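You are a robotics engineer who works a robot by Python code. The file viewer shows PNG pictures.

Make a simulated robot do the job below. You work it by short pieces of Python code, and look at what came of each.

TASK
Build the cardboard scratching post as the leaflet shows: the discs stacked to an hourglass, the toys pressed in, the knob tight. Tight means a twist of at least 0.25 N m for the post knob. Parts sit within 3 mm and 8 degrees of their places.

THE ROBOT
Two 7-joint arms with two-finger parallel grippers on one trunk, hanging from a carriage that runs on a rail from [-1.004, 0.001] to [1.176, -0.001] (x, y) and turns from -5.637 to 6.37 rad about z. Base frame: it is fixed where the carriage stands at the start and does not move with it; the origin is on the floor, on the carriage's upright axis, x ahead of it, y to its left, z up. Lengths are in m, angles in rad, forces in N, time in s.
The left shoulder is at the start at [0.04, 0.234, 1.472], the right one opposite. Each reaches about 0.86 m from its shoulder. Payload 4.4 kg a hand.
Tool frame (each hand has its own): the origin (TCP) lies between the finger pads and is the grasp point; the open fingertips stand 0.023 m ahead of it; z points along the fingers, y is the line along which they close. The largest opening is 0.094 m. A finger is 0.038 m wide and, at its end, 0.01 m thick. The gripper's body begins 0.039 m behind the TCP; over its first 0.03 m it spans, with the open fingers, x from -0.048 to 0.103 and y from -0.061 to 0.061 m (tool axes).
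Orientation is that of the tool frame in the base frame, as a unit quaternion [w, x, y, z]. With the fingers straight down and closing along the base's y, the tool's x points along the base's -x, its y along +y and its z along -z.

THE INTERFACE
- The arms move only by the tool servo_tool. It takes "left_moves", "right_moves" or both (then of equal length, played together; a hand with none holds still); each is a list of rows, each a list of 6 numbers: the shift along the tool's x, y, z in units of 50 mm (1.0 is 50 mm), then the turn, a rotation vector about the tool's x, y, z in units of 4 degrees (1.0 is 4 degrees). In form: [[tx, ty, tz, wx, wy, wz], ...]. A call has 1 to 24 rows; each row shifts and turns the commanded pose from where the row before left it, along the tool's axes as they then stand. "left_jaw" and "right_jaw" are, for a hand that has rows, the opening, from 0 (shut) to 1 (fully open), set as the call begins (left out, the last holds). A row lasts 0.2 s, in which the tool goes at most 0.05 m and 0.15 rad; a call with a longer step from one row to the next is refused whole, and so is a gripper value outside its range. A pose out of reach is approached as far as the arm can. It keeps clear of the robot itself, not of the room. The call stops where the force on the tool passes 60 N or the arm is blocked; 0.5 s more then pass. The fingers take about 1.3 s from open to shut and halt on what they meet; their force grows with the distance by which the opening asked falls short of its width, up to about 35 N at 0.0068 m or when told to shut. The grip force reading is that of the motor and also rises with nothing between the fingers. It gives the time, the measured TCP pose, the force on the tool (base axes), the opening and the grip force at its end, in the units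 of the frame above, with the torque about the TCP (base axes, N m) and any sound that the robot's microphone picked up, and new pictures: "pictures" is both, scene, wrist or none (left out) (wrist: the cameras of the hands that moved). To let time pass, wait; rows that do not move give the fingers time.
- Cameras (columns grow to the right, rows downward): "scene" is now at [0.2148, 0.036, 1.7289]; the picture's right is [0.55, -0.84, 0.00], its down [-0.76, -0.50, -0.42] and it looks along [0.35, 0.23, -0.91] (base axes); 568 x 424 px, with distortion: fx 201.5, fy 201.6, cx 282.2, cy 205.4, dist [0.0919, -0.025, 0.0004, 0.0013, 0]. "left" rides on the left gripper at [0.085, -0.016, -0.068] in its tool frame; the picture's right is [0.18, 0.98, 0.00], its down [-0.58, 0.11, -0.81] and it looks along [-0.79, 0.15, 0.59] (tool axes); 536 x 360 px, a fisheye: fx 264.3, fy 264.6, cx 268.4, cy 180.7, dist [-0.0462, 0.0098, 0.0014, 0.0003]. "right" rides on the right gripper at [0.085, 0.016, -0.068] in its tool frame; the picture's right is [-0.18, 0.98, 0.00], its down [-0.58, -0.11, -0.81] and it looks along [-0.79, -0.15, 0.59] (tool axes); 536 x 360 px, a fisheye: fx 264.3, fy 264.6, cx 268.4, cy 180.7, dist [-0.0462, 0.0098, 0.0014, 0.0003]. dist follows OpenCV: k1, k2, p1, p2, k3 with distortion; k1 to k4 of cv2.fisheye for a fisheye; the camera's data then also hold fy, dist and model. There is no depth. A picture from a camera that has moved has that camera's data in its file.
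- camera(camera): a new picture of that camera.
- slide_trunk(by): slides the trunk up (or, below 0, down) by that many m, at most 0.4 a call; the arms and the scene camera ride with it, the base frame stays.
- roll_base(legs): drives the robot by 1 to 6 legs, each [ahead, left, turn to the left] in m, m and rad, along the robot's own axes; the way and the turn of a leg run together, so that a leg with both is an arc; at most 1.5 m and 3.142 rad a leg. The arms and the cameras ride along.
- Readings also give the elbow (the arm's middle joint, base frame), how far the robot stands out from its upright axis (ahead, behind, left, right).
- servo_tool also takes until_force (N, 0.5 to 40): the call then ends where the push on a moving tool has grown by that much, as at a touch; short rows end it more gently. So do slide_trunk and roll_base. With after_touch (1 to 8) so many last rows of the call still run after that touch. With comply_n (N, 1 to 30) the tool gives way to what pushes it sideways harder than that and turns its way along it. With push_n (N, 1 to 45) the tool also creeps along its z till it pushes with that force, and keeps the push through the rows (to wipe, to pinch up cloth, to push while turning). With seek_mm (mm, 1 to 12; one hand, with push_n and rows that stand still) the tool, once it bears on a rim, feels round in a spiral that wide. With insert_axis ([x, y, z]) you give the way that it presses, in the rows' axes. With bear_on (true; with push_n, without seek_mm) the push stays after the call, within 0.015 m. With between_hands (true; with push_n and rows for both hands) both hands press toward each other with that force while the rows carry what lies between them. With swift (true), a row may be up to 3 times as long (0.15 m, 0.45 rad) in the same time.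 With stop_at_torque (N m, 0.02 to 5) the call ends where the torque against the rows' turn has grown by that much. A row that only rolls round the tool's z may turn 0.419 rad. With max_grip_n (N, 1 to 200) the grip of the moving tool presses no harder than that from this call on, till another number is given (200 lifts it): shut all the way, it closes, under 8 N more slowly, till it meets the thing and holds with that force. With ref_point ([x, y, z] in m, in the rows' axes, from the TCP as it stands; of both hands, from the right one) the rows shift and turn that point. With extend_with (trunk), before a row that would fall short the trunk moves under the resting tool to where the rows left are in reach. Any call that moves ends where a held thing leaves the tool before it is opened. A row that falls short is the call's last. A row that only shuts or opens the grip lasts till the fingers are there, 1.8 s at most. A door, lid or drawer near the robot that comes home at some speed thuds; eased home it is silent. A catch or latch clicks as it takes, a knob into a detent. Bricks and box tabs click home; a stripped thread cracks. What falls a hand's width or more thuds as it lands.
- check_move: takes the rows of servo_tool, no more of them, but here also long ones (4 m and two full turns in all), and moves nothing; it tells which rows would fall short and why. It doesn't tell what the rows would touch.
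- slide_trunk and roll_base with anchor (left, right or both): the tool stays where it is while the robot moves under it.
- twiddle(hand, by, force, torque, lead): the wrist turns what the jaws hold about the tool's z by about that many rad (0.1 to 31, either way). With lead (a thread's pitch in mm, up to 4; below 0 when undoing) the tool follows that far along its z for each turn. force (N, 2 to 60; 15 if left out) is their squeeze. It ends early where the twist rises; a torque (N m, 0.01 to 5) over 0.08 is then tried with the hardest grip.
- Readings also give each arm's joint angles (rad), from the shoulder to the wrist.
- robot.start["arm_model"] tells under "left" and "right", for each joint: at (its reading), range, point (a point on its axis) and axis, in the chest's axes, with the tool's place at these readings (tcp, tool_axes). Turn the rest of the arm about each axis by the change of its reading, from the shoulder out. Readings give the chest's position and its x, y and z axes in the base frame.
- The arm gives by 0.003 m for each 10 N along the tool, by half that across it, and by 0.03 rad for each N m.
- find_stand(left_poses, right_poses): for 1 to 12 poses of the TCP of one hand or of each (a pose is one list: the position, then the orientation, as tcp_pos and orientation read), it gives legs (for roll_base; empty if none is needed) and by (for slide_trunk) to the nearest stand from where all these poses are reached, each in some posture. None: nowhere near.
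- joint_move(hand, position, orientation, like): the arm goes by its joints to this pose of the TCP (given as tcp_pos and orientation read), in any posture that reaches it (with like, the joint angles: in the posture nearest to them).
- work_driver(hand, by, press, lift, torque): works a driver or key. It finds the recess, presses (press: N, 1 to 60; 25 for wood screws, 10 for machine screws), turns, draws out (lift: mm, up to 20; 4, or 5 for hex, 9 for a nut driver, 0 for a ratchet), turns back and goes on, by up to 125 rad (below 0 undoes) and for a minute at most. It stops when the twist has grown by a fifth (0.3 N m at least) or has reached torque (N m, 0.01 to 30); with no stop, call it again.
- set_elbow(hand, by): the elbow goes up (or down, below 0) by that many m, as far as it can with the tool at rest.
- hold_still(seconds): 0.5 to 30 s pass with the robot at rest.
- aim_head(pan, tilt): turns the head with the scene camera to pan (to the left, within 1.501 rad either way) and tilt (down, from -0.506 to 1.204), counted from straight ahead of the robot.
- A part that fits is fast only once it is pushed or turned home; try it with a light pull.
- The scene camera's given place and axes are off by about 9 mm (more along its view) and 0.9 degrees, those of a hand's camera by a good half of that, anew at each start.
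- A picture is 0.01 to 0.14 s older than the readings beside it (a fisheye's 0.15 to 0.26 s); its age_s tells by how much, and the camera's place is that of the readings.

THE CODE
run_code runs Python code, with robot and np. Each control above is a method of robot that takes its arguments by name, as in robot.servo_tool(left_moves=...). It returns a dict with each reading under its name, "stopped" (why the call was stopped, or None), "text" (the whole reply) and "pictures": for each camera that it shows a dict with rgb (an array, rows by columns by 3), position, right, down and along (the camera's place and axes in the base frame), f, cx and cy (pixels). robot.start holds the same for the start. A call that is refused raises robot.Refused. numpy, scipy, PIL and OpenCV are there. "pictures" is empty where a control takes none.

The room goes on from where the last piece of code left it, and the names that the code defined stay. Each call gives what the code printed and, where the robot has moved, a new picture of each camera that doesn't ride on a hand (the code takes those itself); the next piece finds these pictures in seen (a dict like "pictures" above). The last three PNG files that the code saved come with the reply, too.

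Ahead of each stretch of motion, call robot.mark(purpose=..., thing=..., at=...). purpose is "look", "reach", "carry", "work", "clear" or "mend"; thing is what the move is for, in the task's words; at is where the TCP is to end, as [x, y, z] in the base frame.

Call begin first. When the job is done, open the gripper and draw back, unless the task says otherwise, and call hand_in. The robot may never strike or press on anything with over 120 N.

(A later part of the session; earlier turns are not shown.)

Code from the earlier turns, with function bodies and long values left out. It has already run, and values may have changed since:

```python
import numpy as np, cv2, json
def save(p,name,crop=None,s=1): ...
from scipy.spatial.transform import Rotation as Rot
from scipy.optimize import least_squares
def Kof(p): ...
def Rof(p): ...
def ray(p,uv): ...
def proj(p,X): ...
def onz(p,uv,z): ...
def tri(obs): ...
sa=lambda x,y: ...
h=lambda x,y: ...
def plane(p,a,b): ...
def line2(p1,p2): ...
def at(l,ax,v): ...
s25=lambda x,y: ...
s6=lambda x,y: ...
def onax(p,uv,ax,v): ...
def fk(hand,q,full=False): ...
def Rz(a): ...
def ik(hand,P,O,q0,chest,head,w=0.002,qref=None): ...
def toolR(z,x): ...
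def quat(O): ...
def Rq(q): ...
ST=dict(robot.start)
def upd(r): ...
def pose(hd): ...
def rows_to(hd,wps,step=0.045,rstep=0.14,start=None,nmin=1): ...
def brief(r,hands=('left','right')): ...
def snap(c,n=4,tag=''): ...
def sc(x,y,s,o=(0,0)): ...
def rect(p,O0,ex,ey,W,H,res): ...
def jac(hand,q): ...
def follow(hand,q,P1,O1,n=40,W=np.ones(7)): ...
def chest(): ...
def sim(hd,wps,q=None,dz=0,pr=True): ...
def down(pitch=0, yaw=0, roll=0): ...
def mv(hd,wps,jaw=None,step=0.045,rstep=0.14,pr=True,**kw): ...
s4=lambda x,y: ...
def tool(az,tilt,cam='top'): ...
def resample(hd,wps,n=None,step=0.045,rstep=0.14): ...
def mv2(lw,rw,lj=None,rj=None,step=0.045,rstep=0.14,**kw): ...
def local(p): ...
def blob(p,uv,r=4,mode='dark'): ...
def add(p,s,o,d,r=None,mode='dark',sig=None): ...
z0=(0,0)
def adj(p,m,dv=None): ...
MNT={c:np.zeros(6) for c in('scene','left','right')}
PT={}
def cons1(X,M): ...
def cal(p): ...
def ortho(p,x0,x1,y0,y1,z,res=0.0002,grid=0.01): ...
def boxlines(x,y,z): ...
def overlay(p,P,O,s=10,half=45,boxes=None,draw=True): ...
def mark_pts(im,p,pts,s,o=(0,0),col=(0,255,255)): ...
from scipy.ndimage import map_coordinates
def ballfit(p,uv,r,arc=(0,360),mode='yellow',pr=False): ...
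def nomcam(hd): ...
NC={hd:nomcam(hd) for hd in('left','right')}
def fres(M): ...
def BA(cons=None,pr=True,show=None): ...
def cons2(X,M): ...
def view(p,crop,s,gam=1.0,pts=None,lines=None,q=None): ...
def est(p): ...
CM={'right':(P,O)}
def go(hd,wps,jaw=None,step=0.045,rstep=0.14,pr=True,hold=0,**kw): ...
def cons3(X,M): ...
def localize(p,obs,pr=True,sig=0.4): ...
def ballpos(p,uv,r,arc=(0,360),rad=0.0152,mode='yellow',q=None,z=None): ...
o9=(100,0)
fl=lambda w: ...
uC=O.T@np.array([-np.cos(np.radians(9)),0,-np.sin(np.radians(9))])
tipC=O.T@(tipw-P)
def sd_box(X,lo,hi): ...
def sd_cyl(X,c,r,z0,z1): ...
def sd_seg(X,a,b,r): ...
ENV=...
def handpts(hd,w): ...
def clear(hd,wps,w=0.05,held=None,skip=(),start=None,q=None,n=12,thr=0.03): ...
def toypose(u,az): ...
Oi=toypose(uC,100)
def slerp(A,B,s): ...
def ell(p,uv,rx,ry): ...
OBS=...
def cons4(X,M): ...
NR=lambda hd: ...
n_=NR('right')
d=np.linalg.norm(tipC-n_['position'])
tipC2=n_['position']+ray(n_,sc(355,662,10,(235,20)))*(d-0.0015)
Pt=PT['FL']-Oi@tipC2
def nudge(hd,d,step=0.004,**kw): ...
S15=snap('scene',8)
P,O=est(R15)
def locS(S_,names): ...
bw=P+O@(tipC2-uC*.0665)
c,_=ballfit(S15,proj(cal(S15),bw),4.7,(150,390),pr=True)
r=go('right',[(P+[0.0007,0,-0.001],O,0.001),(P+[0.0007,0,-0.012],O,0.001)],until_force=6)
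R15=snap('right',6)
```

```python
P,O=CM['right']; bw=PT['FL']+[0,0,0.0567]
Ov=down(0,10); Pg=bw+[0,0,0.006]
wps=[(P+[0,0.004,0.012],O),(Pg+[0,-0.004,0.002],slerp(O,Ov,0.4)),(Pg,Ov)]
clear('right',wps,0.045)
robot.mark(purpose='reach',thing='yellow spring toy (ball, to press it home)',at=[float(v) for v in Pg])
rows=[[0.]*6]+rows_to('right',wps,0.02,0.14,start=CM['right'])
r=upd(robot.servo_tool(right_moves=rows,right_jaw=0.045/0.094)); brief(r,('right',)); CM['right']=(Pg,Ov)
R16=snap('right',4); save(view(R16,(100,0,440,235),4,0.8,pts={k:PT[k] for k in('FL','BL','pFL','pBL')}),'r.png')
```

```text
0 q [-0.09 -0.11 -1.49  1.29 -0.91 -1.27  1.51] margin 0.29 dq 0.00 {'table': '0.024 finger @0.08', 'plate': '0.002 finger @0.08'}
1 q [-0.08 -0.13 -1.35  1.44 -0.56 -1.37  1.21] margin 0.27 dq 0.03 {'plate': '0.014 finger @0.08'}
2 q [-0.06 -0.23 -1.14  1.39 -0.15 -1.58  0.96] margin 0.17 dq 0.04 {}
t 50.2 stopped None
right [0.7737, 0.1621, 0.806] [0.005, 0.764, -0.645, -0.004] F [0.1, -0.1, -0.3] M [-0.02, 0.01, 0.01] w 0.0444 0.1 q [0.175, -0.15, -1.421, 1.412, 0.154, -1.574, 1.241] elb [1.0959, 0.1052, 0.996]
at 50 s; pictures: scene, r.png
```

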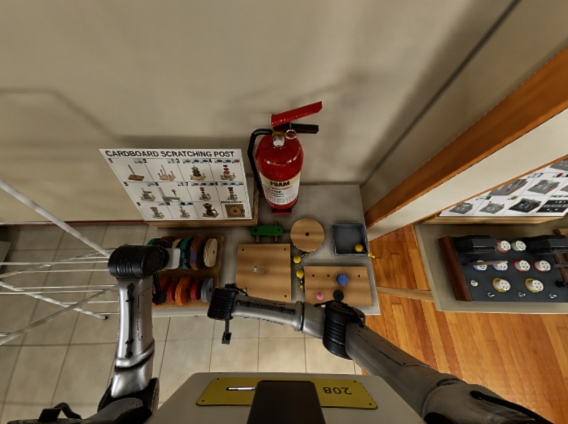

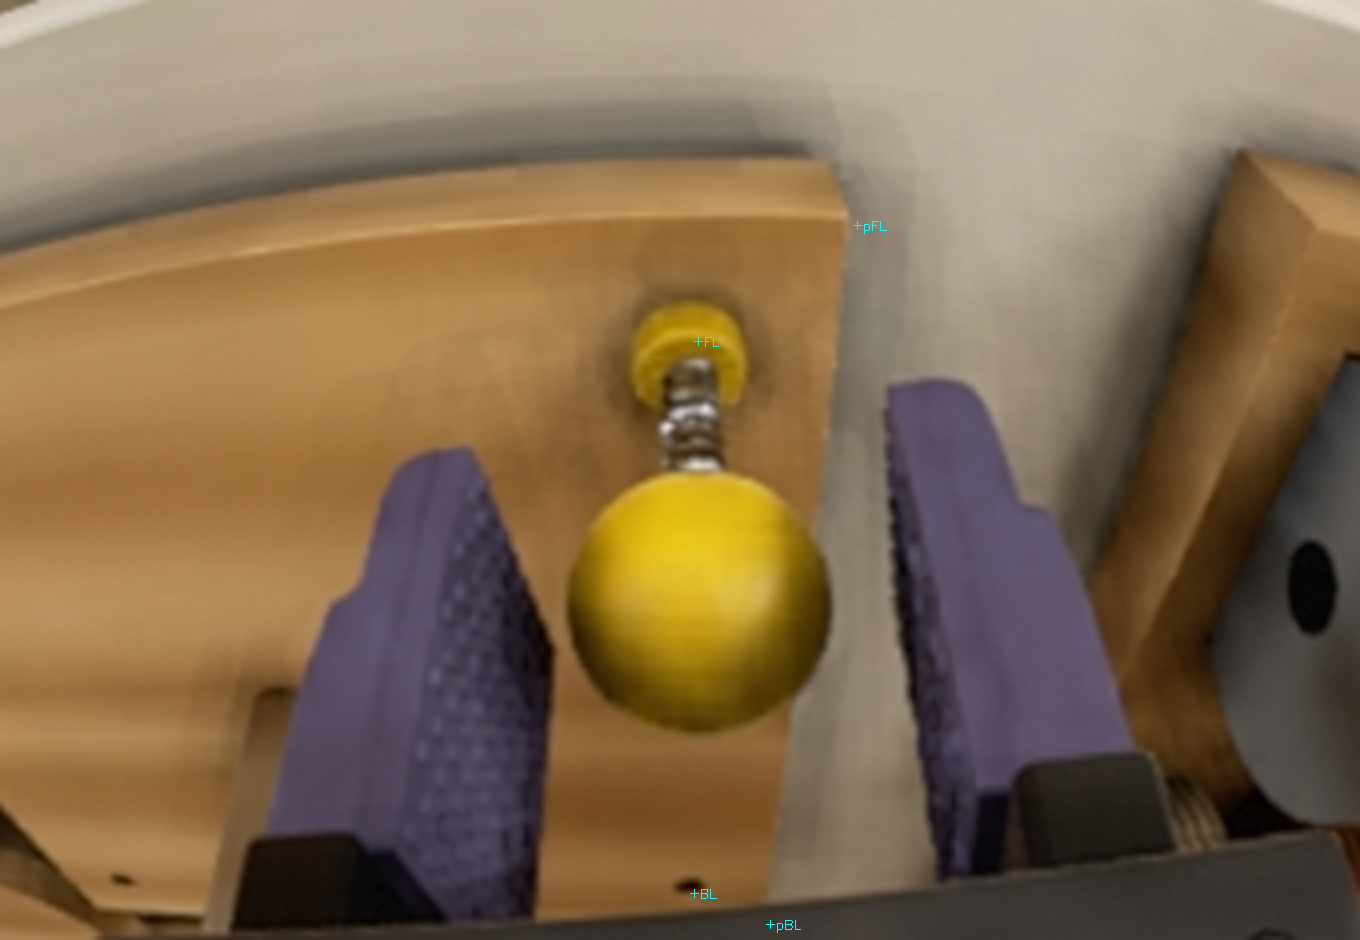

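```python
localize(R16,dict(BL=ell(R16,sc(688,886,4,o9),6,3.5),BR=ell(R16,sc(122,880,4,o9),5,3),pFL=sc(848,215,4,o9)))
P,O=est(R16); b=ballpos(R16,sc(700,600,4,o9),33,q=NR('right')); print('ball in tool',b,'world',P+O@b,P)
CM['right']=(P,O)
robot.mark(purpose='work',thing='yellow spring toy (press into the base)',at=[float(v) for v in P-[0,0,0.004]])
r=go('right',[(P+O@np.array([b[0],b[1],0]),O)],jaw=0.0,hold=3)
z1=ST['right_tcp_pos'][2]
r=go('right',[],hold=8,push_n=22); print(r['text'][-500:])
R17=snap('right',4); save(view(R17,(100,0,440,235),4,0.8),'r.png')
```

```text
dv [-0.9  0.6  0.9  3.1  1.8  0.6] res [-0.   0.1  0.  -0.   0.1  0. ]
ball in tool [-0.0144 -0.0029  0.0283] world [0.7707 0.1763 0.7796] [0.7707 0.1616 0.8079]
t 51.7 stopped None
right [0.7736, 0.1778, 0.8048] [0.003, 0.765, -0.644, -0.006] F [-0.6, 0.9, 0.3] M [0.0, 0.02, -0.05] w 0.0279 35.3 q [0.276, -0.145, -1.499, 1.388, 0.265, -1.541, 1.309] elb [1.0984, 0.1404, 1.004]
  est [0.7711 0.1763 0.8078]
t 53.5 stopped None
right [0.7723, 0.1786, 0.8042] [0.004, 0.765, -0.644, -0.001] F [3.6, -1.3, 22.2] M [-0.24, -0.32, -0.01] w 0.0279 34.5 q [0.344, -0.15, -1.578, 1.375, 0.351, -1.518, 1.377] elb [1.0949, 0.1599, 1.011]
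  est [0.7698 0.1771 0.8072]
ripper_force: 34.5
right_joint angles: [0.344, -0.15, -1.578, 1.375, 0.351, -1.518, 1.377]
right_elbow: [1.0949, 0.1599, 1.011]
right joints allow a turn about the tool's z of: [0.349, -4.887]
trunk travel left (down, up): [-0.491, 0.279]
robot x, y, heading: [0.9471, -0.0041, 1.556]
stands out: [0.327, 0.117, 0.408, 0.3]
chest position: [0.9469, -0.0012, 1.3544]
chest axes: [[0.0136, 0.9999, 0.0001], [-0.9999, 0.0136, -0.0003], [-0.0003, -0.0001, 1.0]]
head pan, tilt: [0.002, 1.201]
heard: snap
at 54 s; pictures: scene, r.png
```

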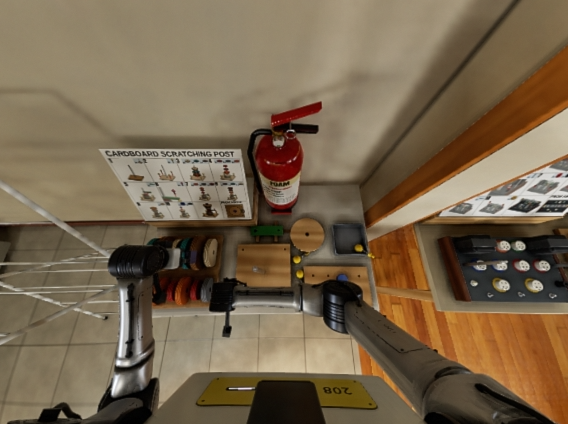

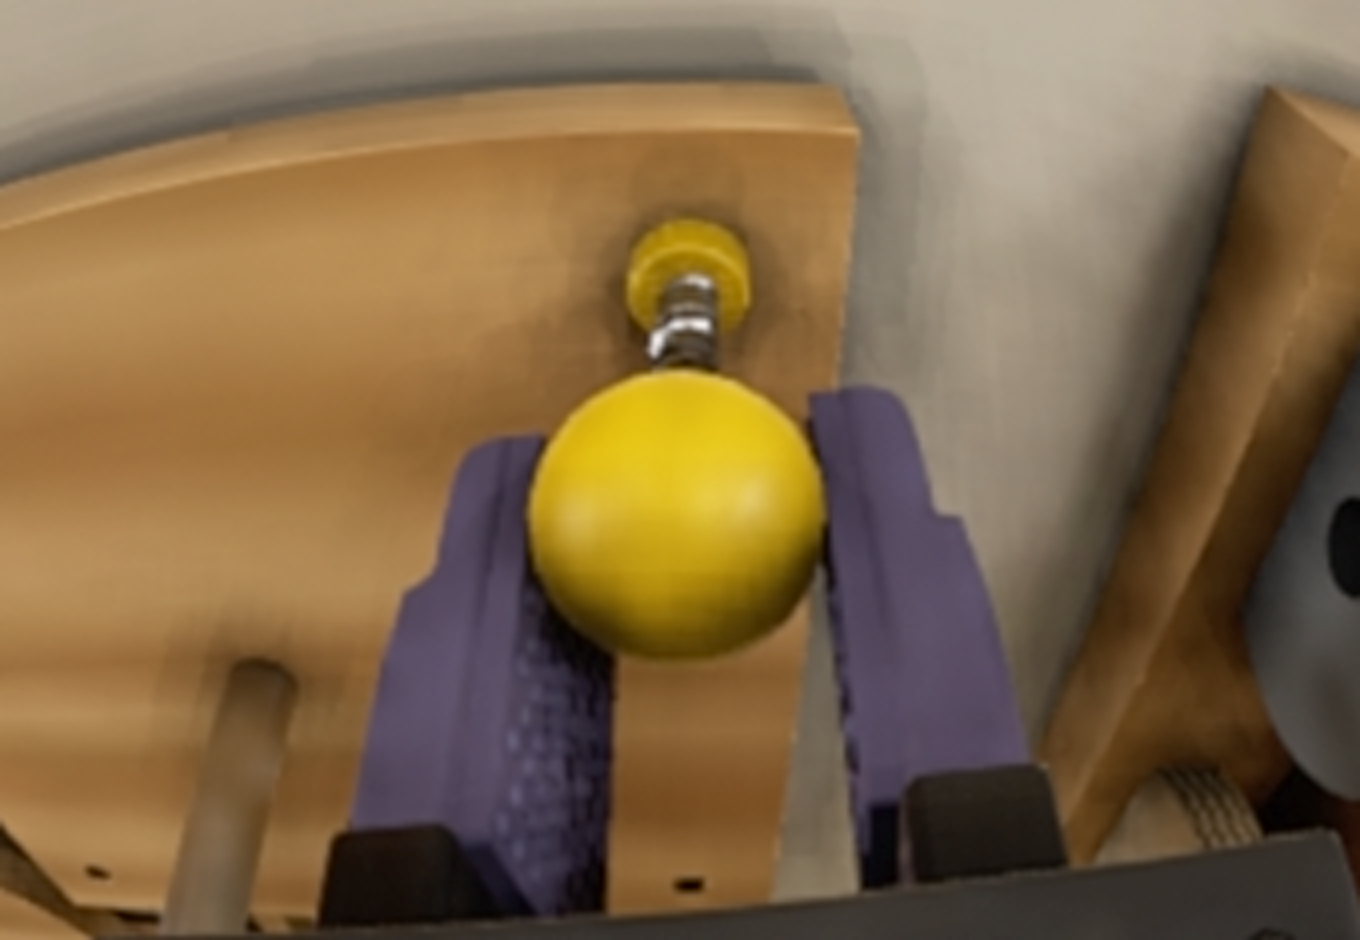

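```python
r=nudge('right',[0,0,0.002],0.002,hold=2); print(r['text'][-250:])
```

```text
t 54.2 stopped None
right [0.7721, 0.1785, 0.8043] [0.003, 0.765, -0.644, -0.001] F [2.2, -1.3, 17.6] M [-0.21, -0.41, -0.02] w 0.0279 35.0 q [0.342, -0.152, -1.578, 1.374, 0.346, -1.522, 1.377] elb [1.0949, 0.1599, 1.011]
  est [0.7698 0.1771 0.8092]
]
robot x, y, heading: [0.947, -0.0041, 1.556]
stands out: [0.327, 0.117, 0.408, 0.3]
chest position: [0.9467, -0.0012, 1.3544]
chest axes: [[0.0136, 0.9999, 0.0001], [-0.9999, 0.0136, -0.0001], [-0.0001, -0.0001, 1.0]]
head pan, tilt: [0.002, 1.201]
at 54 s; pictures: scene
```

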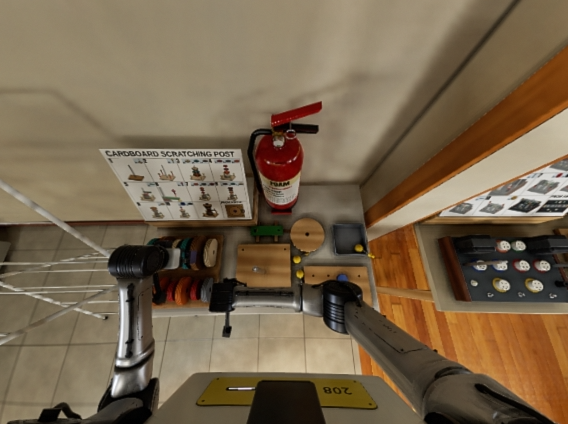

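```python
r=nudge('right',[0,0,0.007],0.002,hold=2)
```

```text
t 55.5 stopped None
right [0.7722, 0.1784, 0.8043] [0.002, 0.764, -0.646, -0.003] F [-2.7, 1.0, 0.0] M [-0.05, -0.24, 0.01] w 0.0279 34.7 q [0.34, -0.147, -1.576, 1.379, 0.34, -1.522, 1.379] elb [1.0979, 0.1579, 1.0096]
  est [0.7698 0.1771 0.8162]
at 56 s; pictures: scene
```

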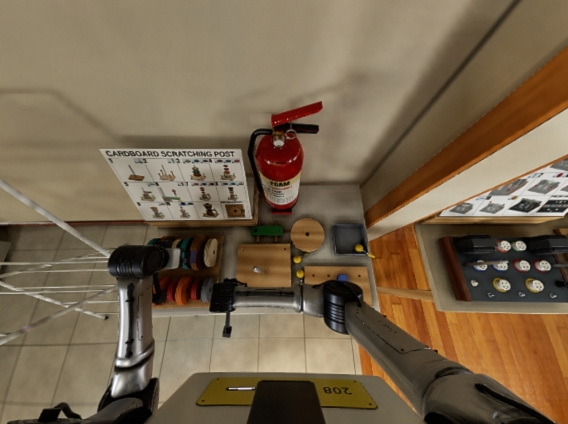

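```python
r=nudge('right',[0.0005,0,0.0015],0.002,hold=2)
R18=snap('right',4); save(np.hstack([view(R17,(220,10,330,130),6,0.8),view(R18,(220,10,330,130),6,0.8)]),'r.png')
```

```text
t 56.2 stopped None
right [0.7723, 0.1784, 0.8044] [0.002, 0.764, -0.646, -0.004] F [-4.9, 0.7, 0.1] M [0.03, -0.16, -0.06] w 0.0279 34.9 q [0.34, -0.147, -1.578, 1.381, 0.339, -1.52, 1.381] elb [1.1008, 0.1602, 1.0082]
  est [0.7703 0.1771 0.8177]
at 56 s; pictures: scene, r.png
```

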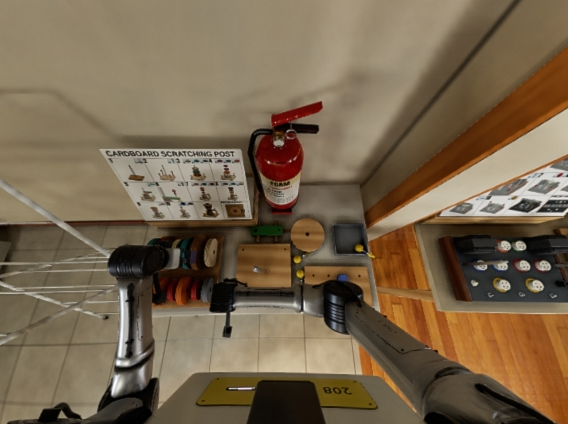

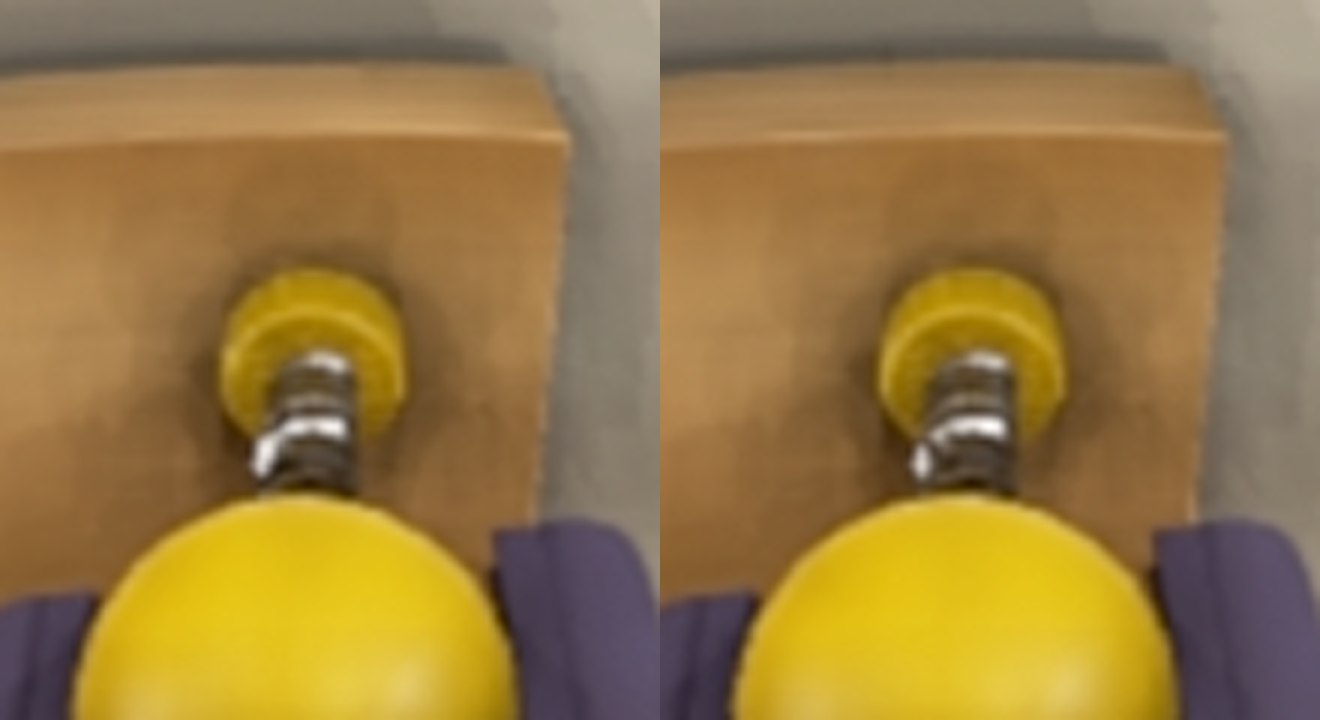

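```python
r=nudge('right',[-0.0015,0,0.002],0.003,hold=2)
```

```text
t 56.9 stopped None
right [0.7717, 0.1769, 0.8075] [0.003, 0.764, -0.645, -0.005] F [-0.1, 0.5, 0.1] M [0.01, 0.01, -0.02] w 0.0279 35.0 q [0.342, -0.145, -1.574, 1.396, 0.34, -1.529, 1.381] elb [1.0978, 0.1607, 1.0108]
  est [0.7688 0.1771 0.8197]
at 57 s; pictures: scene
```

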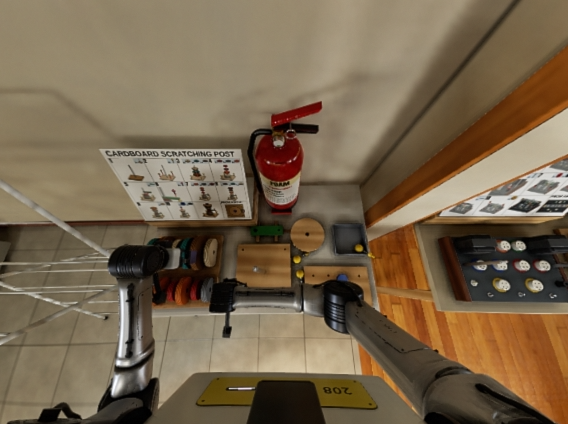

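```python
print(go.r['text'][-200:])
R19=snap('right',4); save(np.hstack([view(R16,(220,10,330,190),4,0.8),view(R17,(220,10,330,190),4,0.8),view(R19,(220,10,330,190),4,0.8)]),'r.png')
def outline(p,uv,r,arc=(0,360),q=None,rad=0.015,pr=True,w=3):
    """ball outline from the strongest colour edge near radius r"""
    im=p['rgb'].astype(float); uv=np.array(uv,float)
    for it in range(2):
        E=[]
        for a in np.radians(np.arange(arc[0],arc[1],5)):
            t=np.arange(r-w,r+w,0.1); xs=uv[0]+t*np.cos(a); ys=uv[1]+t*np.sin(a)
            if ys.min()<0: continue
            v=np.array([map_coordinates(im[...,c],[ys,xs],order=3) for c in range(3)]); v=np.sqrt(np.clip(v,1,None)); d=np.linalg.norm(v[:,10:]-v[:,:-10],axis=0); i=np.argmax(d); E.append((xs[i+5],ys[i+5]))
        D=ray(p,np.array(E))
        s=least_squares(lambda x:(np.arccos(np.clip(D@ray(p,x[:2]),-1,1))-x[2])*p['f'],[uv[0],uv[1],r/p['f']],loss='cauchy',f_scale=0.3,x_scale=[1,1,.004]); uv=s.x[:2]; r=s.x[2]*p['f']
    q=q or cal(p)
    if pr: print('outline',uv,r,np.median(np.abs(s.fun)))
    return q['position']+ray(q,uv)*rad/np.sin(s.x[2])
n_=NR('right')
print(outline(R16,sc(700,600,4,o9),32.5,q=n_),outline(R17,sc(677,513,4,o9),36.5,q=n_),outline(R19,sc(677,513,4,o9),36.5,q=n_))
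```

```text
tands out: [0.327, 0.117, 0.409, 0.299]
chest position: [0.9467, -0.0013, 1.3543]
chest axes: [[0.0136, 0.9999, 0.0], [-0.9999, 0.0136, 0.0], [0.0, 0.0, 1.0]]
head pan, tilt: [0.002, 1.201]
heard: pop
outline [274.4239 149.6617] 32.74025446423177 0.20346421946593013
outline [268.7798 128.8198] 37.12504858334795 0.36980399920553586
outline [268.756  128.1668] 36.80643516522166 0.38181847082727555
[-0.0022 -0.001   0.0138] [ 0.0145 -0.0006  0.0101] [ 0.0141 -0.0006  0.011 ]
at 57 s; pictures: r.png
```

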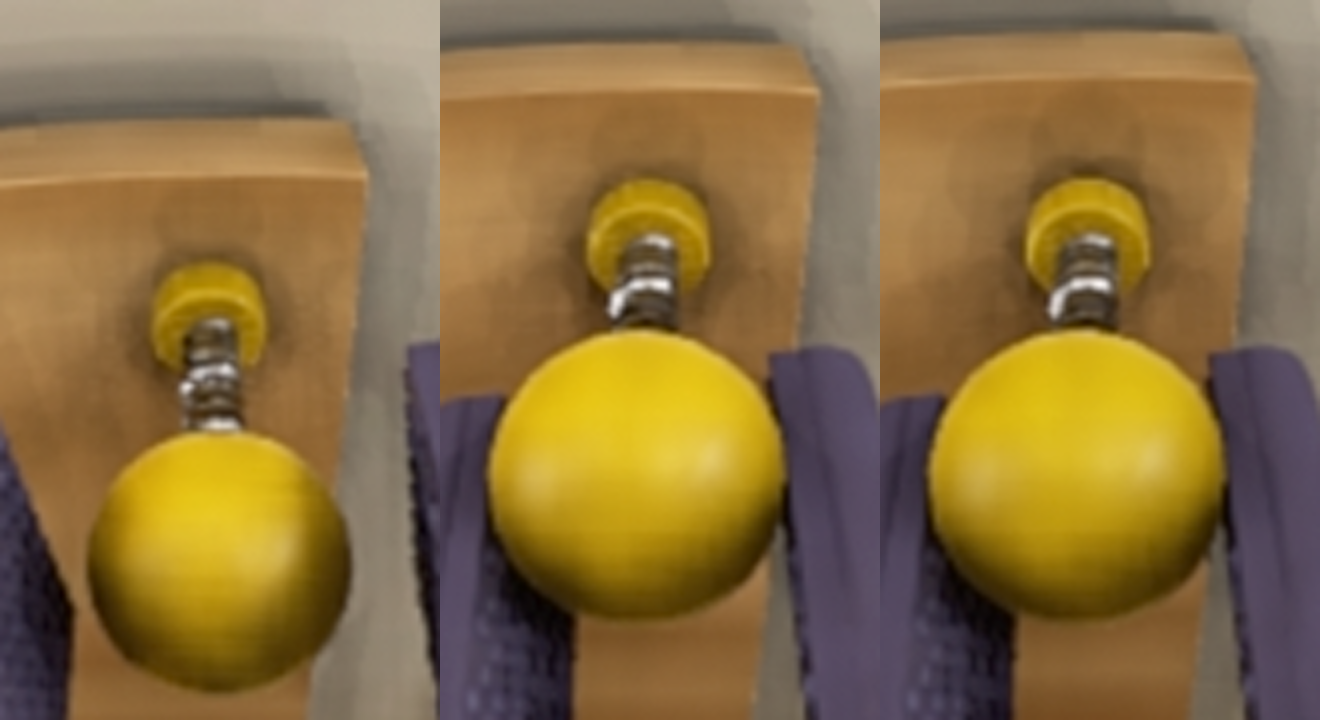

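```python
def heard(r): 
    return [l for l in r['text'].split('\n') if 'heard' in l or 'sank' in l or 'touch' in l or 'felt' in l]
robot.mark(purpose='mend',thing='yellow spring toy (press it home again)',at=[0.772,0.177,0.804])
P,O=CM['right']
r=go('right',[(P+[0,0,0.009],O,0.004),(P+[0,0,-0.002],O,0.003)],until_force=6); print(heard(r))
r=go('right',[],hold=10,push_n=25); print(heard(r))
R20=snap('right',4); save(np.hstack([view(R17,(220,10,330,190),4,0.8),view(R20,(220,10,330,190),4,0.8)]),'r.png')
```

```text
t 58.6 stopped None
right [0.7723, 0.1769, 0.8054] [0.004, 0.764, -0.645, -0.006] F [0.0, 0.4, -0.9] M [0.01, -0.02, 0.01] w 0.0279 35.7 q [0.339, -0.145, -1.573, 1.389, 0.337, -1.524, 1.375] elb [1.101, 0.159, 1.0077]
  est [0.7688 0.1771 0.8177]
[]
t 61.1 stopped None
right [0.7708, 0.1776, 0.8035] [0.005, 0.766, -0.643, 0.001] F [4.5, -2.9, 23.1] M [-0.31, -0.35, -0.01] w 0.0276 35.1 q [0.372, -0.155, -1.613, 1.367, 0.387, -1.503, 1.405] elb [1.0941, 0.1676, 1.0158]
  est [0.7673 0.1778 0.8158]
['heard: snap']
at 61 s; pictures: scene, r.png
```

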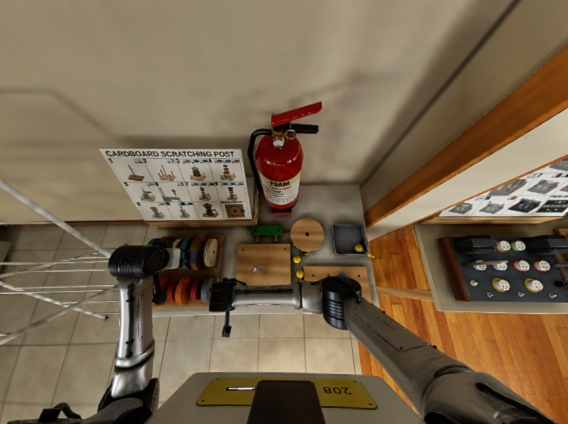

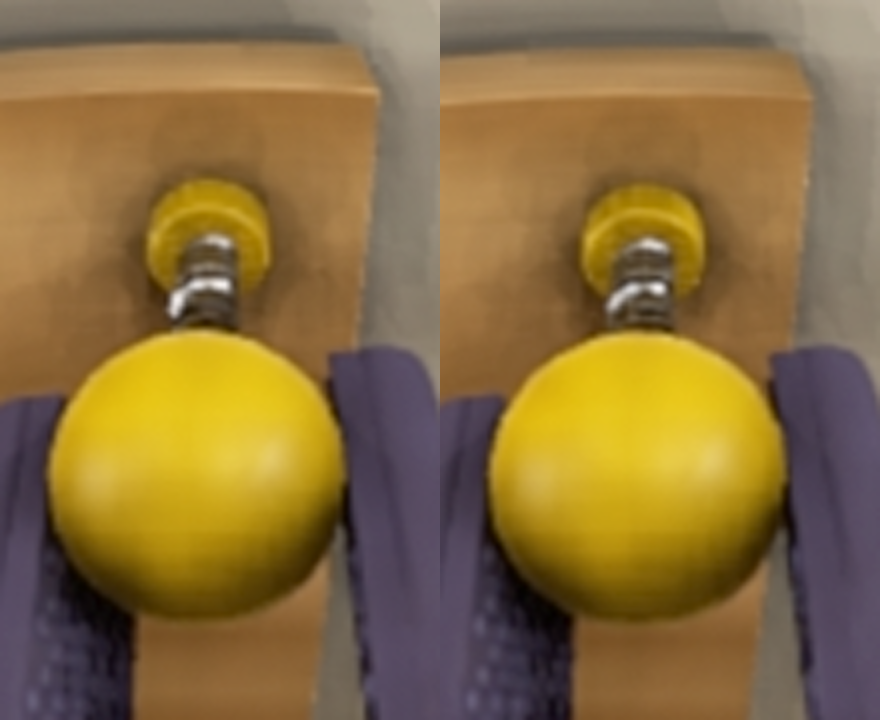

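```python
robot.mark(purpose='work',thing='yellow spring toy (light pull to check it)',at=[0.772,0.177,0.804])
r=nudge('right',[-0.0005,0,0.0085],0.002,hold=2); print(heard(r))
fz=ST['right_wrist_force'][2]
r=nudge('right',[0,0,0.006],0.0004,until_force=max(fz,0)+2.2); print(heard(r))
```

```text
t 62.7 stopped None
right [0.7706, 0.1774, 0.8036] [0.001, 0.765, -0.644, -0.002] F [-2.1, -1.6, 1.9] M [-0.09, -0.25, 0.15] w 0.0276 35.3 q [0.368, -0.154, -1.613, 1.368, 0.377, -1.508, 1.408] elb [1.0956, 0.1671, 1.0151]
  est [0.7668 0.1778 0.8243]
[]
t 64.3 stopped stopped in row 5 (right hand): the force on the tool changed by as much as was asked; the commanded pose now lies on the row's line, as far along as the tool got
right [0.7705, 0.1774, 0.8036] [0.001, 0.765, -0.644, -0.003] F [-3.4, -2.6, 0.5] M [-0.01, -0.06, 0.05] w 0.0276 34.8 q [0.368, -0.154, -1.613, 1.37, 0.375, -1.506, 1.408] elb [1.0956, 0.1671, 1.0151]
  est [0.7667 0.1778 0.8243]
[]
at 64 s; pictures: scene
```

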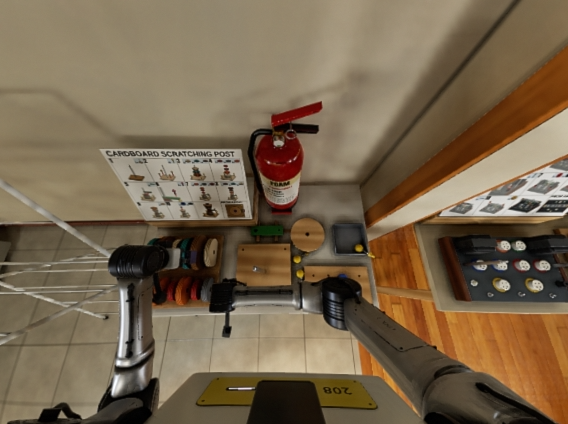

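```python
def lightpull(hd,target=1.5,maxn=6,stepz=0.0007):
    z0_=ST[hd+'_tcp_pos'][2]
    for i in range(maxn):
        F=np.array(ST[hd+'_wrist_force'])
        if F[2]<-target: print('holds at',F); return True
        dz=stepz if F[2]<1.5 else max(stepz,F[2]/2.8*0.001)
        r=nudge(hd,[np.clip(F[0],-4,4)*0.00018,np.clip(F[1],-4,4)*0.00018,dz],0.003,hold=2,pr=False)
        print(ST[hd+'_tcp_pos'],ST[hd+'_wrist_force'],heard(r))
        if any('pop' in s for s in heard(r)): return False
    return ST[hd+'_wrist_force'][2]<-target
print(lightpull('right'))
```

```text
[0.7705, 0.1774, 0.8036] [-1.3, -2.2, -2.2] []
holds at [-1.3 -2.2 -2.2]
True
at 65 s; pictures: scene
```

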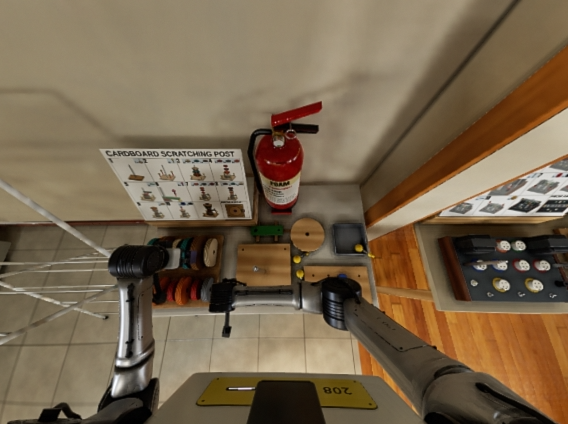

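```python
ROD=(PT['FL']+PT['BR'])[:2]/2; print(ROD)
ENV['toyFL']=lambda X:sd_cyl(X,PT['FL'][:2],.015,.74,.809)
P,O=pose('right'); CM['right']=(P,O)
PT['B']=np.array([0.998,0.2964,0.732]); Ob=tool(203,0)
Pb=PT['B']-Ob@np.array([0.002,0,0.0095])
wps=[(P+[0.005,-0.012,0.05],O),([0.93,0.16,0.87],slerp(O,Ob,0.25)),([1.0,0.24,0.85],slerp(O,Ob,0.8)),(Pb+[0,0,0.06],Ob)]
q=clear('right',wps+[(Pb,Ob)],0.04)
uB=np.array([-0.988,0,0.156]); tipB=np.array([0.002,0,0.0095])+0.0665*uB
held=[[*(tipB-uB*0.0665),.015],[*(tipB-uB*0.004),.004]]
for az in (180,190,200):
    Oi=toypose(uB,az); Pi=PT['BL']+[0,0,0.03]-Oi@tipB
    w2=[(Pb+[0.005,0,0.05],Ob),([0.97,0.35,0.86],slerp(Ob,Oi,0.55)),([0.88,0.345,0.85],Oi),(Pi,Oi),(Pi-[0,0,0.044],Oi)]
    print(az); clear('right',w2,0.028,held,start=(Pb,Ob),q=q)
```

```text
[0.8595 0.2491]
0 q [ 0.38 -0.13 -1.6   1.55  0.38 -1.66  1.46] margin 0.25 dq 0.02 {'rod': '0.030 fore @0.08', 'toyFL': '0.003 finger @0.25'}
1 q [ 0.3   0.28 -1.51  2.02  0.32 -1.75  1.72] margin 0.26 dq 0.04 {'toyFL': '0.023 finger @0.08', 'rod': '0.012 wrist @0.50'}
2 q [ 0.19  0.4  -1.17  1.98  0.33 -1.67  2.11] margin 0.27 dq 0.03 {}
3 q [ 0.21  0.32 -1.06  1.72  0.33 -1.54  2.21] margin 0.34 dq 0.02 {'rod': '0.027 cam @0.67'}
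4 q [ 0.2   0.28 -1.08  1.52  0.31 -1.37  2.17] margin 0.48 dq 0.02 {'plate': '-0.002 finger @1.00', 'round': '0.003 finger @1.00', 'board': '0.003 finger @1.00', 'table': '0.001 finger @1.00'}
180
0 q [ 0.2   0.33 -1.06  1.7   0.33 -1.51  2.2 ] margin 0.49 dq 0.02 {'table': '0.004 held @0.08', 'plate': '0.002 finger @0.08', 'board': '0.010 finger @0.08', 'round': '0.003 held @0.08'}
1 q [ 0.15  0.35 -0.74  1.7   1.04 -1.15  1.94] margin 0.53 dq 0.07 {}
2 q [ 0.05  0.08 -0.58  1.34  1.63 -1.01  1.39] margin 0.49 dq 0.05 {}
3 q [ 0.1  -0.11 -0.64  1.12  1.57 -0.91  1.31] margin 0.29 dq 0.02 {'rod': '0.027 body @1.00'}
4 q [ 0.15 -0.17 -0.58  0.87  1.66 -0.95  1.09] margin 0.23 dq 0.02 {'plate': '-0.013 held @1.00', 'rod': '0.027 body @1.00', 'table': '0.010 held @1.00', 'green': '0.023 body @1.00', 'round': '0.029 wrist @1.00'}
190
0 q [ 0.2   0.33 -1.06  1.7   0.33 -1.51  2.2 ] margin 0.49 dq 0.02 {'table': '0.004 held @0.08', 'plate': '0.002 finger @0.08', 'board': '0.010 finger @0.08', 'round': '0.003 held @0.08'}
1 q [ 0.19  0.34 -0.75  1.66  1.09 -1.23  1.87] margin 0.52 dq 0.07 {}
2 q [ 0.12  0.07 -0.59  1.26  1.64 -1.18  1.36] margin 0.47 dq 0.05 {}
3 q [ 0.18 -0.13 -0.65  1.02  1.58 -1.08  1.28] margin 0.28 dq 0.03 {}
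4 q [ 0.25 -0.19 -0.6   0.73  1.64 -1.11  1.06] margin 0.21 dq 0.03 {'plate': '-0.013 held @1.00', 'table': '0.010 held @1.00', 'green': '0.015 body @1.00', 'round': '0.022 wrist @1.00'}
200
0 q [ 0.2   0.33 -1.06  1.7   0.33 -1.51  2.2 ] margin 0.49 dq 0.02 {'table': '0.004 held @0.08', 'plate': '0.002 finger @0.08', 'board': '0.010 finger @0.08', 'round': '0.003 held @0.08'}
1 q [ 0.23  0.32 -0.76  1.62  1.14 -1.32  1.81] margin 0.52 dq 0.07 {}
2 q [ 0.2   0.05 -0.62  1.16  1.64 -1.34  1.32] margin 0.45 dq 0.05 {}
3 q [ 0.28 -0.16 -0.67  0.88  1.59 -1.24  1.23] margin 0.25 dq 0.03 {}
4 q [ 0.38 -0.25 -0.62  0.51  1.64 -1.26  0.97] margin 0.16 dq 0.05 {'plate': '-0.013 held @1.00', 'leaf': '0.022 body @1.00', 'table': '0.010 held @1.00', 'green': '0.012 wrist @1.00', 'round': '0.022 wrist @1.00', 'ext': '0.030 wrist @1.00'}
at 65 s; pictures: none, as the robot has not moved
```

```python
Ob=tool(197,0); bB=np.array([0.002,0,0.0135]); Pb=PT['B']-Ob@bB
wps=[(P+[0.002,-0.012,0.045],O),([0.82,0.135,0.87],O),([0.93,0.14,0.87],slerp(O,Ob,0.2)),([1.0,0.24,0.84],slerp(O,Ob,0.8)),(Pb+[0,0,0.045],Ob)]
q=clear('right',wps+[(Pb,Ob)],0.037)
robot.mark(purpose='clear',thing='yellow spring toy',at=[float(v) for v in wps[0][0]])
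def rel(hd,wps,jaw,step=0.045,rstep=0.14,**kw):
    rows=[[0.]*6]+rows_to(hd,wps,step,rstep,start=CM[hd])
    r=upd(robot.servo_tool(**{hd+'_moves':rows,hd+'_jaw':float(jaw/0.094)},**kw)); brief(r,(hd,)); print(heard(r)); CM[hd]=(np.array(wps[-1][0],float),wps[-1][1]); return r
rel('right',wps[:1],0.038,0.025)
robot.mark(purpose='reach',thing='yellow spring toy',at=[float(v) for v in Pb])
r=go('right',wps[1:]); print(heard(r))
R21=snap('right',6); save(view(R21,(0,0,536,260),3,0.8,pts={k:PT[k] for k in('B','A','bBL','RH','H1','H2','BR','pBR')}),'r.png')
```

```text
0 q [ 0.38 -0.14 -1.6   1.53  0.38 -1.64  1.45] margin 0.25 dq 0.01 {'rod': '0.030 fore @0.08', 'toyFL': '0.002 finger @0.17'}
1 q [ 0.35 -0.02 -1.63  1.77  0.36 -1.74  1.52] margin 0.26 dq 0.02 {'toyFL': '0.018 finger @0.08'}
2 q [ 0.29  0.28 -1.55  2.04  0.29 -1.75  1.71] margin 0.25 dq 0.03 {}
3 q [ 0.17  0.39 -1.16  1.95  0.31 -1.65  2.17] margin 0.26 dq 0.04 {}
4 q [ 0.19  0.3  -1.04  1.69  0.31 -1.52  2.29] margin 0.37 dq 0.02 {'rod': '0.026 cam @0.67', 'plate': '0.028 finger @1.00', 'board': '0.030 finger @1.00', 'round': '0.028 finger @1.00'}
5 q [ 0.18  0.27 -1.06  1.53  0.3  -1.39  2.26] margin 0.50 dq 0.01 {'plate': '0.002 finger @0.67', 'board': '0.005 finger @1.00', 'round': '0.004 finger @1.00', 'table': '0.005 finger @1.00'}
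t 66.4 stopped None
right [0.7734, 0.1648, 0.8497] [0.004, 0.764, -0.645, -0.006] F [-0.1, -0.7, -0.1] M [0.02, 0.01, 0.02] w 0.0378 0.2 q [0.368, -0.134, -1.597, 1.538, 0.372, -1.642, 1.449] elb [1.1037, 0.1698, 1.0116]
[]
t 69.9 stopped None
right [1.0003, 0.2964, 0.7888] [-0.003, -0.145, 0.989, -0.002] F [0.2, -0.1, -0.5] M [-0.02, 0.03, 0.0] w 0.0378 0.1 q [0.176, 0.304, -1.031, 1.688, 0.314, -1.515, 2.281] elb [1.2698, 0.1161, 1.0003]
  est [0.9999 0.297  0.7905]
[]
at 70 s; pictures: scene, r.png
```

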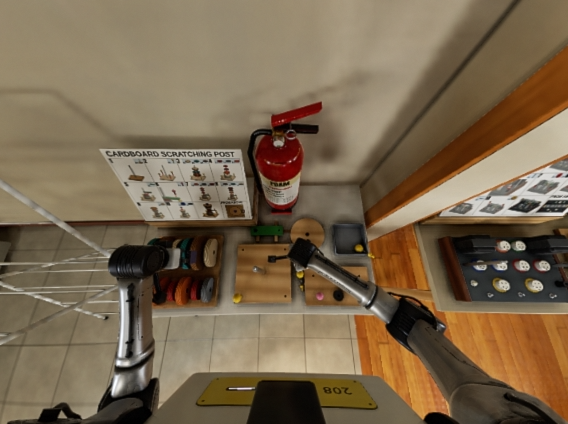

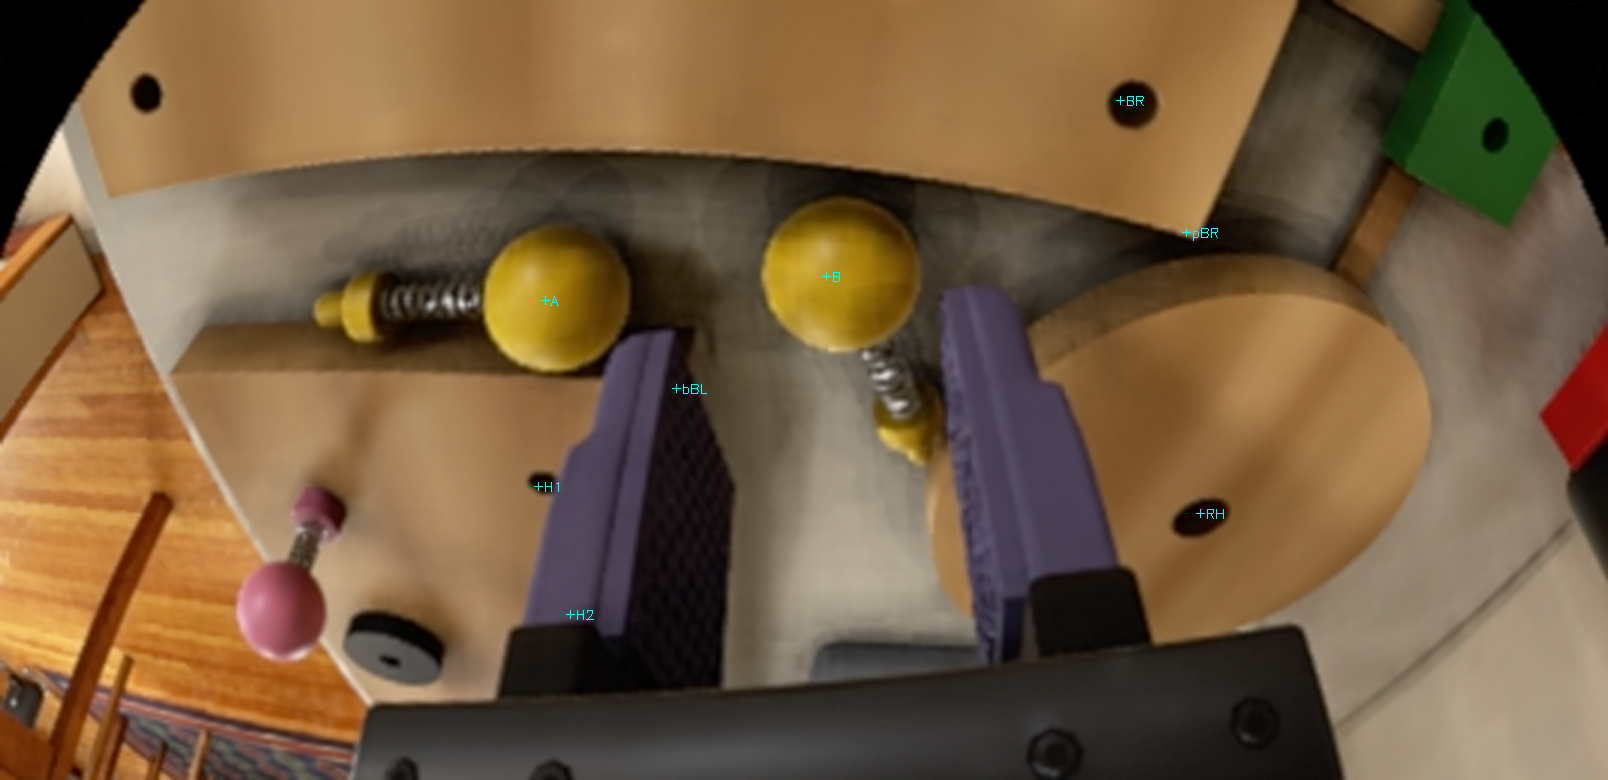

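```python
add(R21,3,z0,dict(FR=(146,93),BR=(1132,104),G2=(1495,135)),10); OBS.append((R21,'RH',ell(R21,sc(1200,517,3),13,10),0.4))
add(R21,3,z0,dict(pFR=(110,197),pBR=(1200,239),bFL=(170,373),W=(390,660)))
def opix(p,uv,r,arc=(0,360),w=3):
    X=outline(p,uv,r,arc,w=w); return proj(cal(p),X)
OBS+=[(R21,'A',opix(R21,sc(557,299,3),24),0.3),(R21,'PK',opix(R21,sc(282,611,3),15.5),0.4)]
OBS=[(o[0],'B0',o[2],o[3]) if o[1]=='B' else o for o in OBS]; PT['B0']=np.array([1.010,.286,.732]); Bn=PT['B'].copy()
def cons5(X,M):
    X=dict(X); X['B']=X['B0']; return cons4(X,M)
BA(cons5,show=['FL','FR','BL','BR','A','PK','RH','H1','bBL','bFL','G2','W'])
P,O=est(R21); print(P,Rot.from_matrix(O@Ob.T).as_rotvec())
print('B',outline(R21,sc(841,274,3),26),onz(cal(R21),opix(R21,sc(841,274,3),26),PT['A'][2]),'A',outline(R21,sc(557,299,3),24))
print('A collar',onz(cal(R21),sc(365,307,3),0.724),'A tip',onz(cal(R21),sc(320,312,3),0.7205),'board foot',onax(cal(R21),sc(208,327,3),0,PT['bFL'][0]))
save(ortho(R21,0.96,1.07,0.16,0.345,0.727,0.00015),'a.png')
```

```text
outline [184.9674  98.8943] 25.137625790380216 0.1987416334250229
outline [ 93.0176 203.2986] 16.18227266833035 0.144979236002705
cost 73.44317316449477 472
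scene [-0.0005  0.0027  0.0007 -0.02   -0.0132  0.0033] +- [0.0041 0.0048 0.0023 0.0058 0.0048 0.0037]
left [ 0.0015 -0.0015  0.0056  0.0008 -0.0042  0.0073] +- [0.0007 0.0007 0.0011 0.004  0.0034 0.003 ]
right [-0.0038  0.0004 -0.0005 -0.0025  0.0029 -0.0001] +- [0.0005 0.0005 0.0007 0.0029 0.0026 0.0022]
A [1.0079 0.2411 0.7315] [0.6 0.6 0.9]
BL [0.7714 0.3381 0.7408] [0.7 0.8 0.9]
BR [0.948  0.3374 0.7407] [0.6 0.7 0.9]
FL [0.7707 0.1615 0.7409] [0.8 0.8 0.8]
FR [0.9474 0.1609 0.7408] [0.6 0.6 0.8]
G2 [0.9224 0.4193 0.7387] [0.7 0.8 1. ]
H1 [1.06   0.2334 0.737 ] [0.6 0.7 1. ]
PK [1.0744 0.1636 0.773 ] [0.6 0.8 0.9]
RH [1.0455 0.4    0.7421] [0.6 0.8 1. ]
W [1.1499 0.1631 0.7465] [1.  1.  1.4]
bBL [1.0251 0.2686 0.737 ] [0.6 0.6 1. ]
bFL [1.0251 0.1294 0.7369] [0.7 0.9 1. ]
[(6, 'pBL', array([-0.5,  1.6])), (6, 'e2', array([-1.5, -0.9])), (12, 'bBL', array([-1.2, -0.2]))]
{5: array([-0.4,  0. , -0.3, -1.4,  1.1, -0.5]), 6: array([ 0. , -0.3,  0.2, -2.8, -0. , -1.5]), 8: array([-0. , -0. ,  0.1, -0.4,  0.3,  0.3]), 9: array([ 0.5,  0.4, -0.3, -0.2, -3.5, 12.5]), 10: array([-0.6,  0.1,  0.4,  1.8,  1.2, -1.1]), 12: array([-0.1, -0.4,  0.3, -0.6,  0.8, -3.1]), 13: array([ 0.3, -0.1, -0. , -1.1,  0.2, -0.4]), 14: array([ 0.1,  0. , -0. , -1. ,  0.5,  0.4]), 15: array([-1.3,  0.1,  2.9,  0. ,  4.9, -2.8]), 16: array([-0.5,  0.6, -1.1,  2.3,  0.6, -2.4]), 25: array([ 0.5,  0.7, -0.3,  0.6, -1.1, -2.6]), 27: array([ 1.3,  0.4, -1.2,  2.8,  0.4, -4.7]), 28: array([-0.1, -0.1, -0.1, -0.8,  1.1, -0.5]), 38: array([ 0.2, -2.2,  0.5, -2.9,  1.1, 10.2])}
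[0.9985 0.2946 0.7895] [-0.0073  0.0075  0.0055]
outline [280.2189  90.9347] 26.482542289930286 0.15297189988113982
outline [280.2189  90.9347] 26.482542289930286 0.15297189988113982
outline [184.9674  98.8943] 25.137625790380216 0.1987416334250229
B [0.9956 0.2972 0.7344] [0.9975 0.2976 0.7315] A [1.0048 0.2426 0.7359]
A collar [1.0163 0.1907 0.724 ] A tip [1.0201 0.1745 0.7205] board foot [1.0251 0.1313 0.718 ]
at 70 s; pictures: a.png
```

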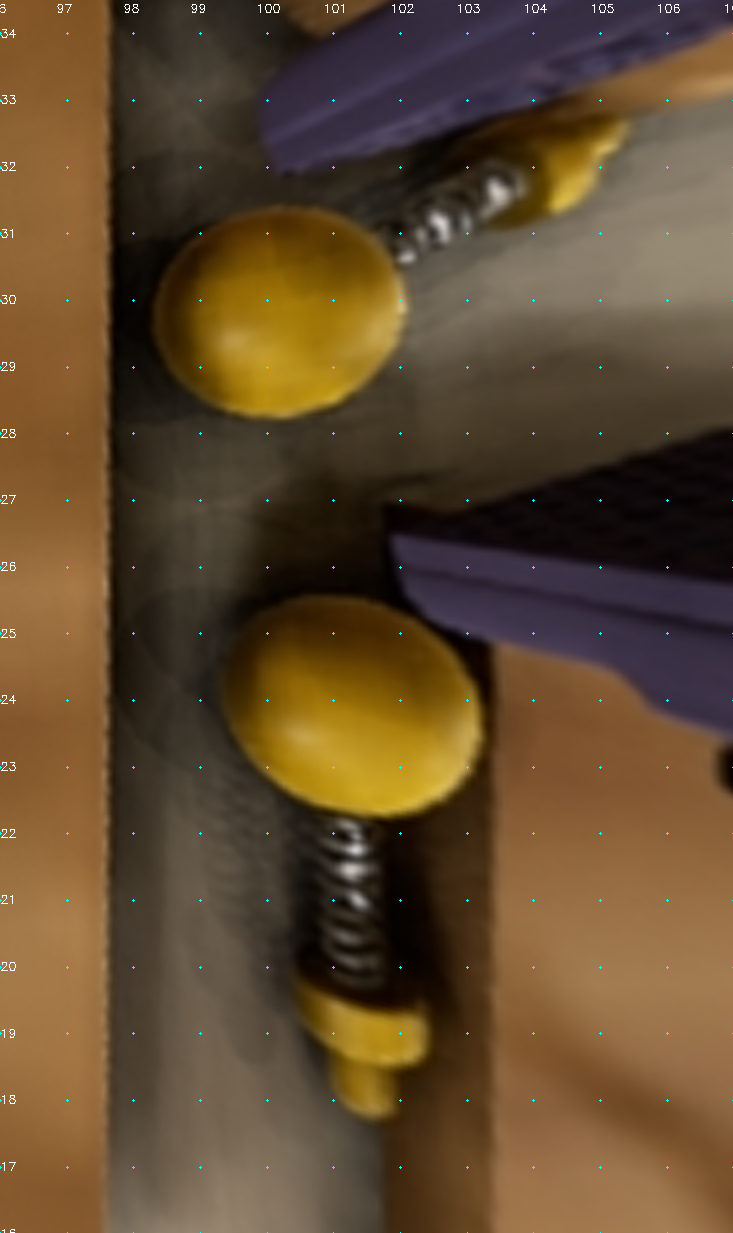

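```python
PT['B']=np.array([0.9977,0.2974,0.7315]); Pb=PT['B']-Ob@bB; CM['right']=(P,O)
r=go('right',[(Pb+[0,0,0.028],Ob,0.008),(Pb,Ob,0.004)],until_force=5)
R22=snap('right',4)
if not r['stopped']: r=go('right',[],jaw=0.0,hold=1)
R23=snap('right',6); save(view(R22,(100,0,440,235),3,0.8),'r0.png'); save(view(R23,(100,0,440,235),4,0.8),'r.png')
```

```text
t 72.4 stopped None
right [1.0015, 0.2993, 0.7447] [0.001, -0.145, 0.989, 0.003] F [0.1, -0.9, 1.5] M [0.07, 0.0, -0.05] w 0.0376 0.1 q [0.178, 0.274, -1.052, 1.531, 0.29, -1.386, 2.262] elb [1.2597, 0.115, 0.9963]
  est [0.9996 0.298  0.745 ]
t 73.3 stopped None
right [1.0014, 0.2996, 0.7452] [0.002, -0.142, 0.99, 0.004] F [0.2, -0.1, 0.6] M [-0.01, 0.0, 0.02] w 0.0268 35.0 q [0.176, 0.274, -1.051, 1.532, 0.284, -1.388, 2.267] elb [1.2567, 0.1155, 0.9948]
  est [0.9996 0.298  0.745 ]
at 73 s; pictures: scene, r0.png, r.png
```

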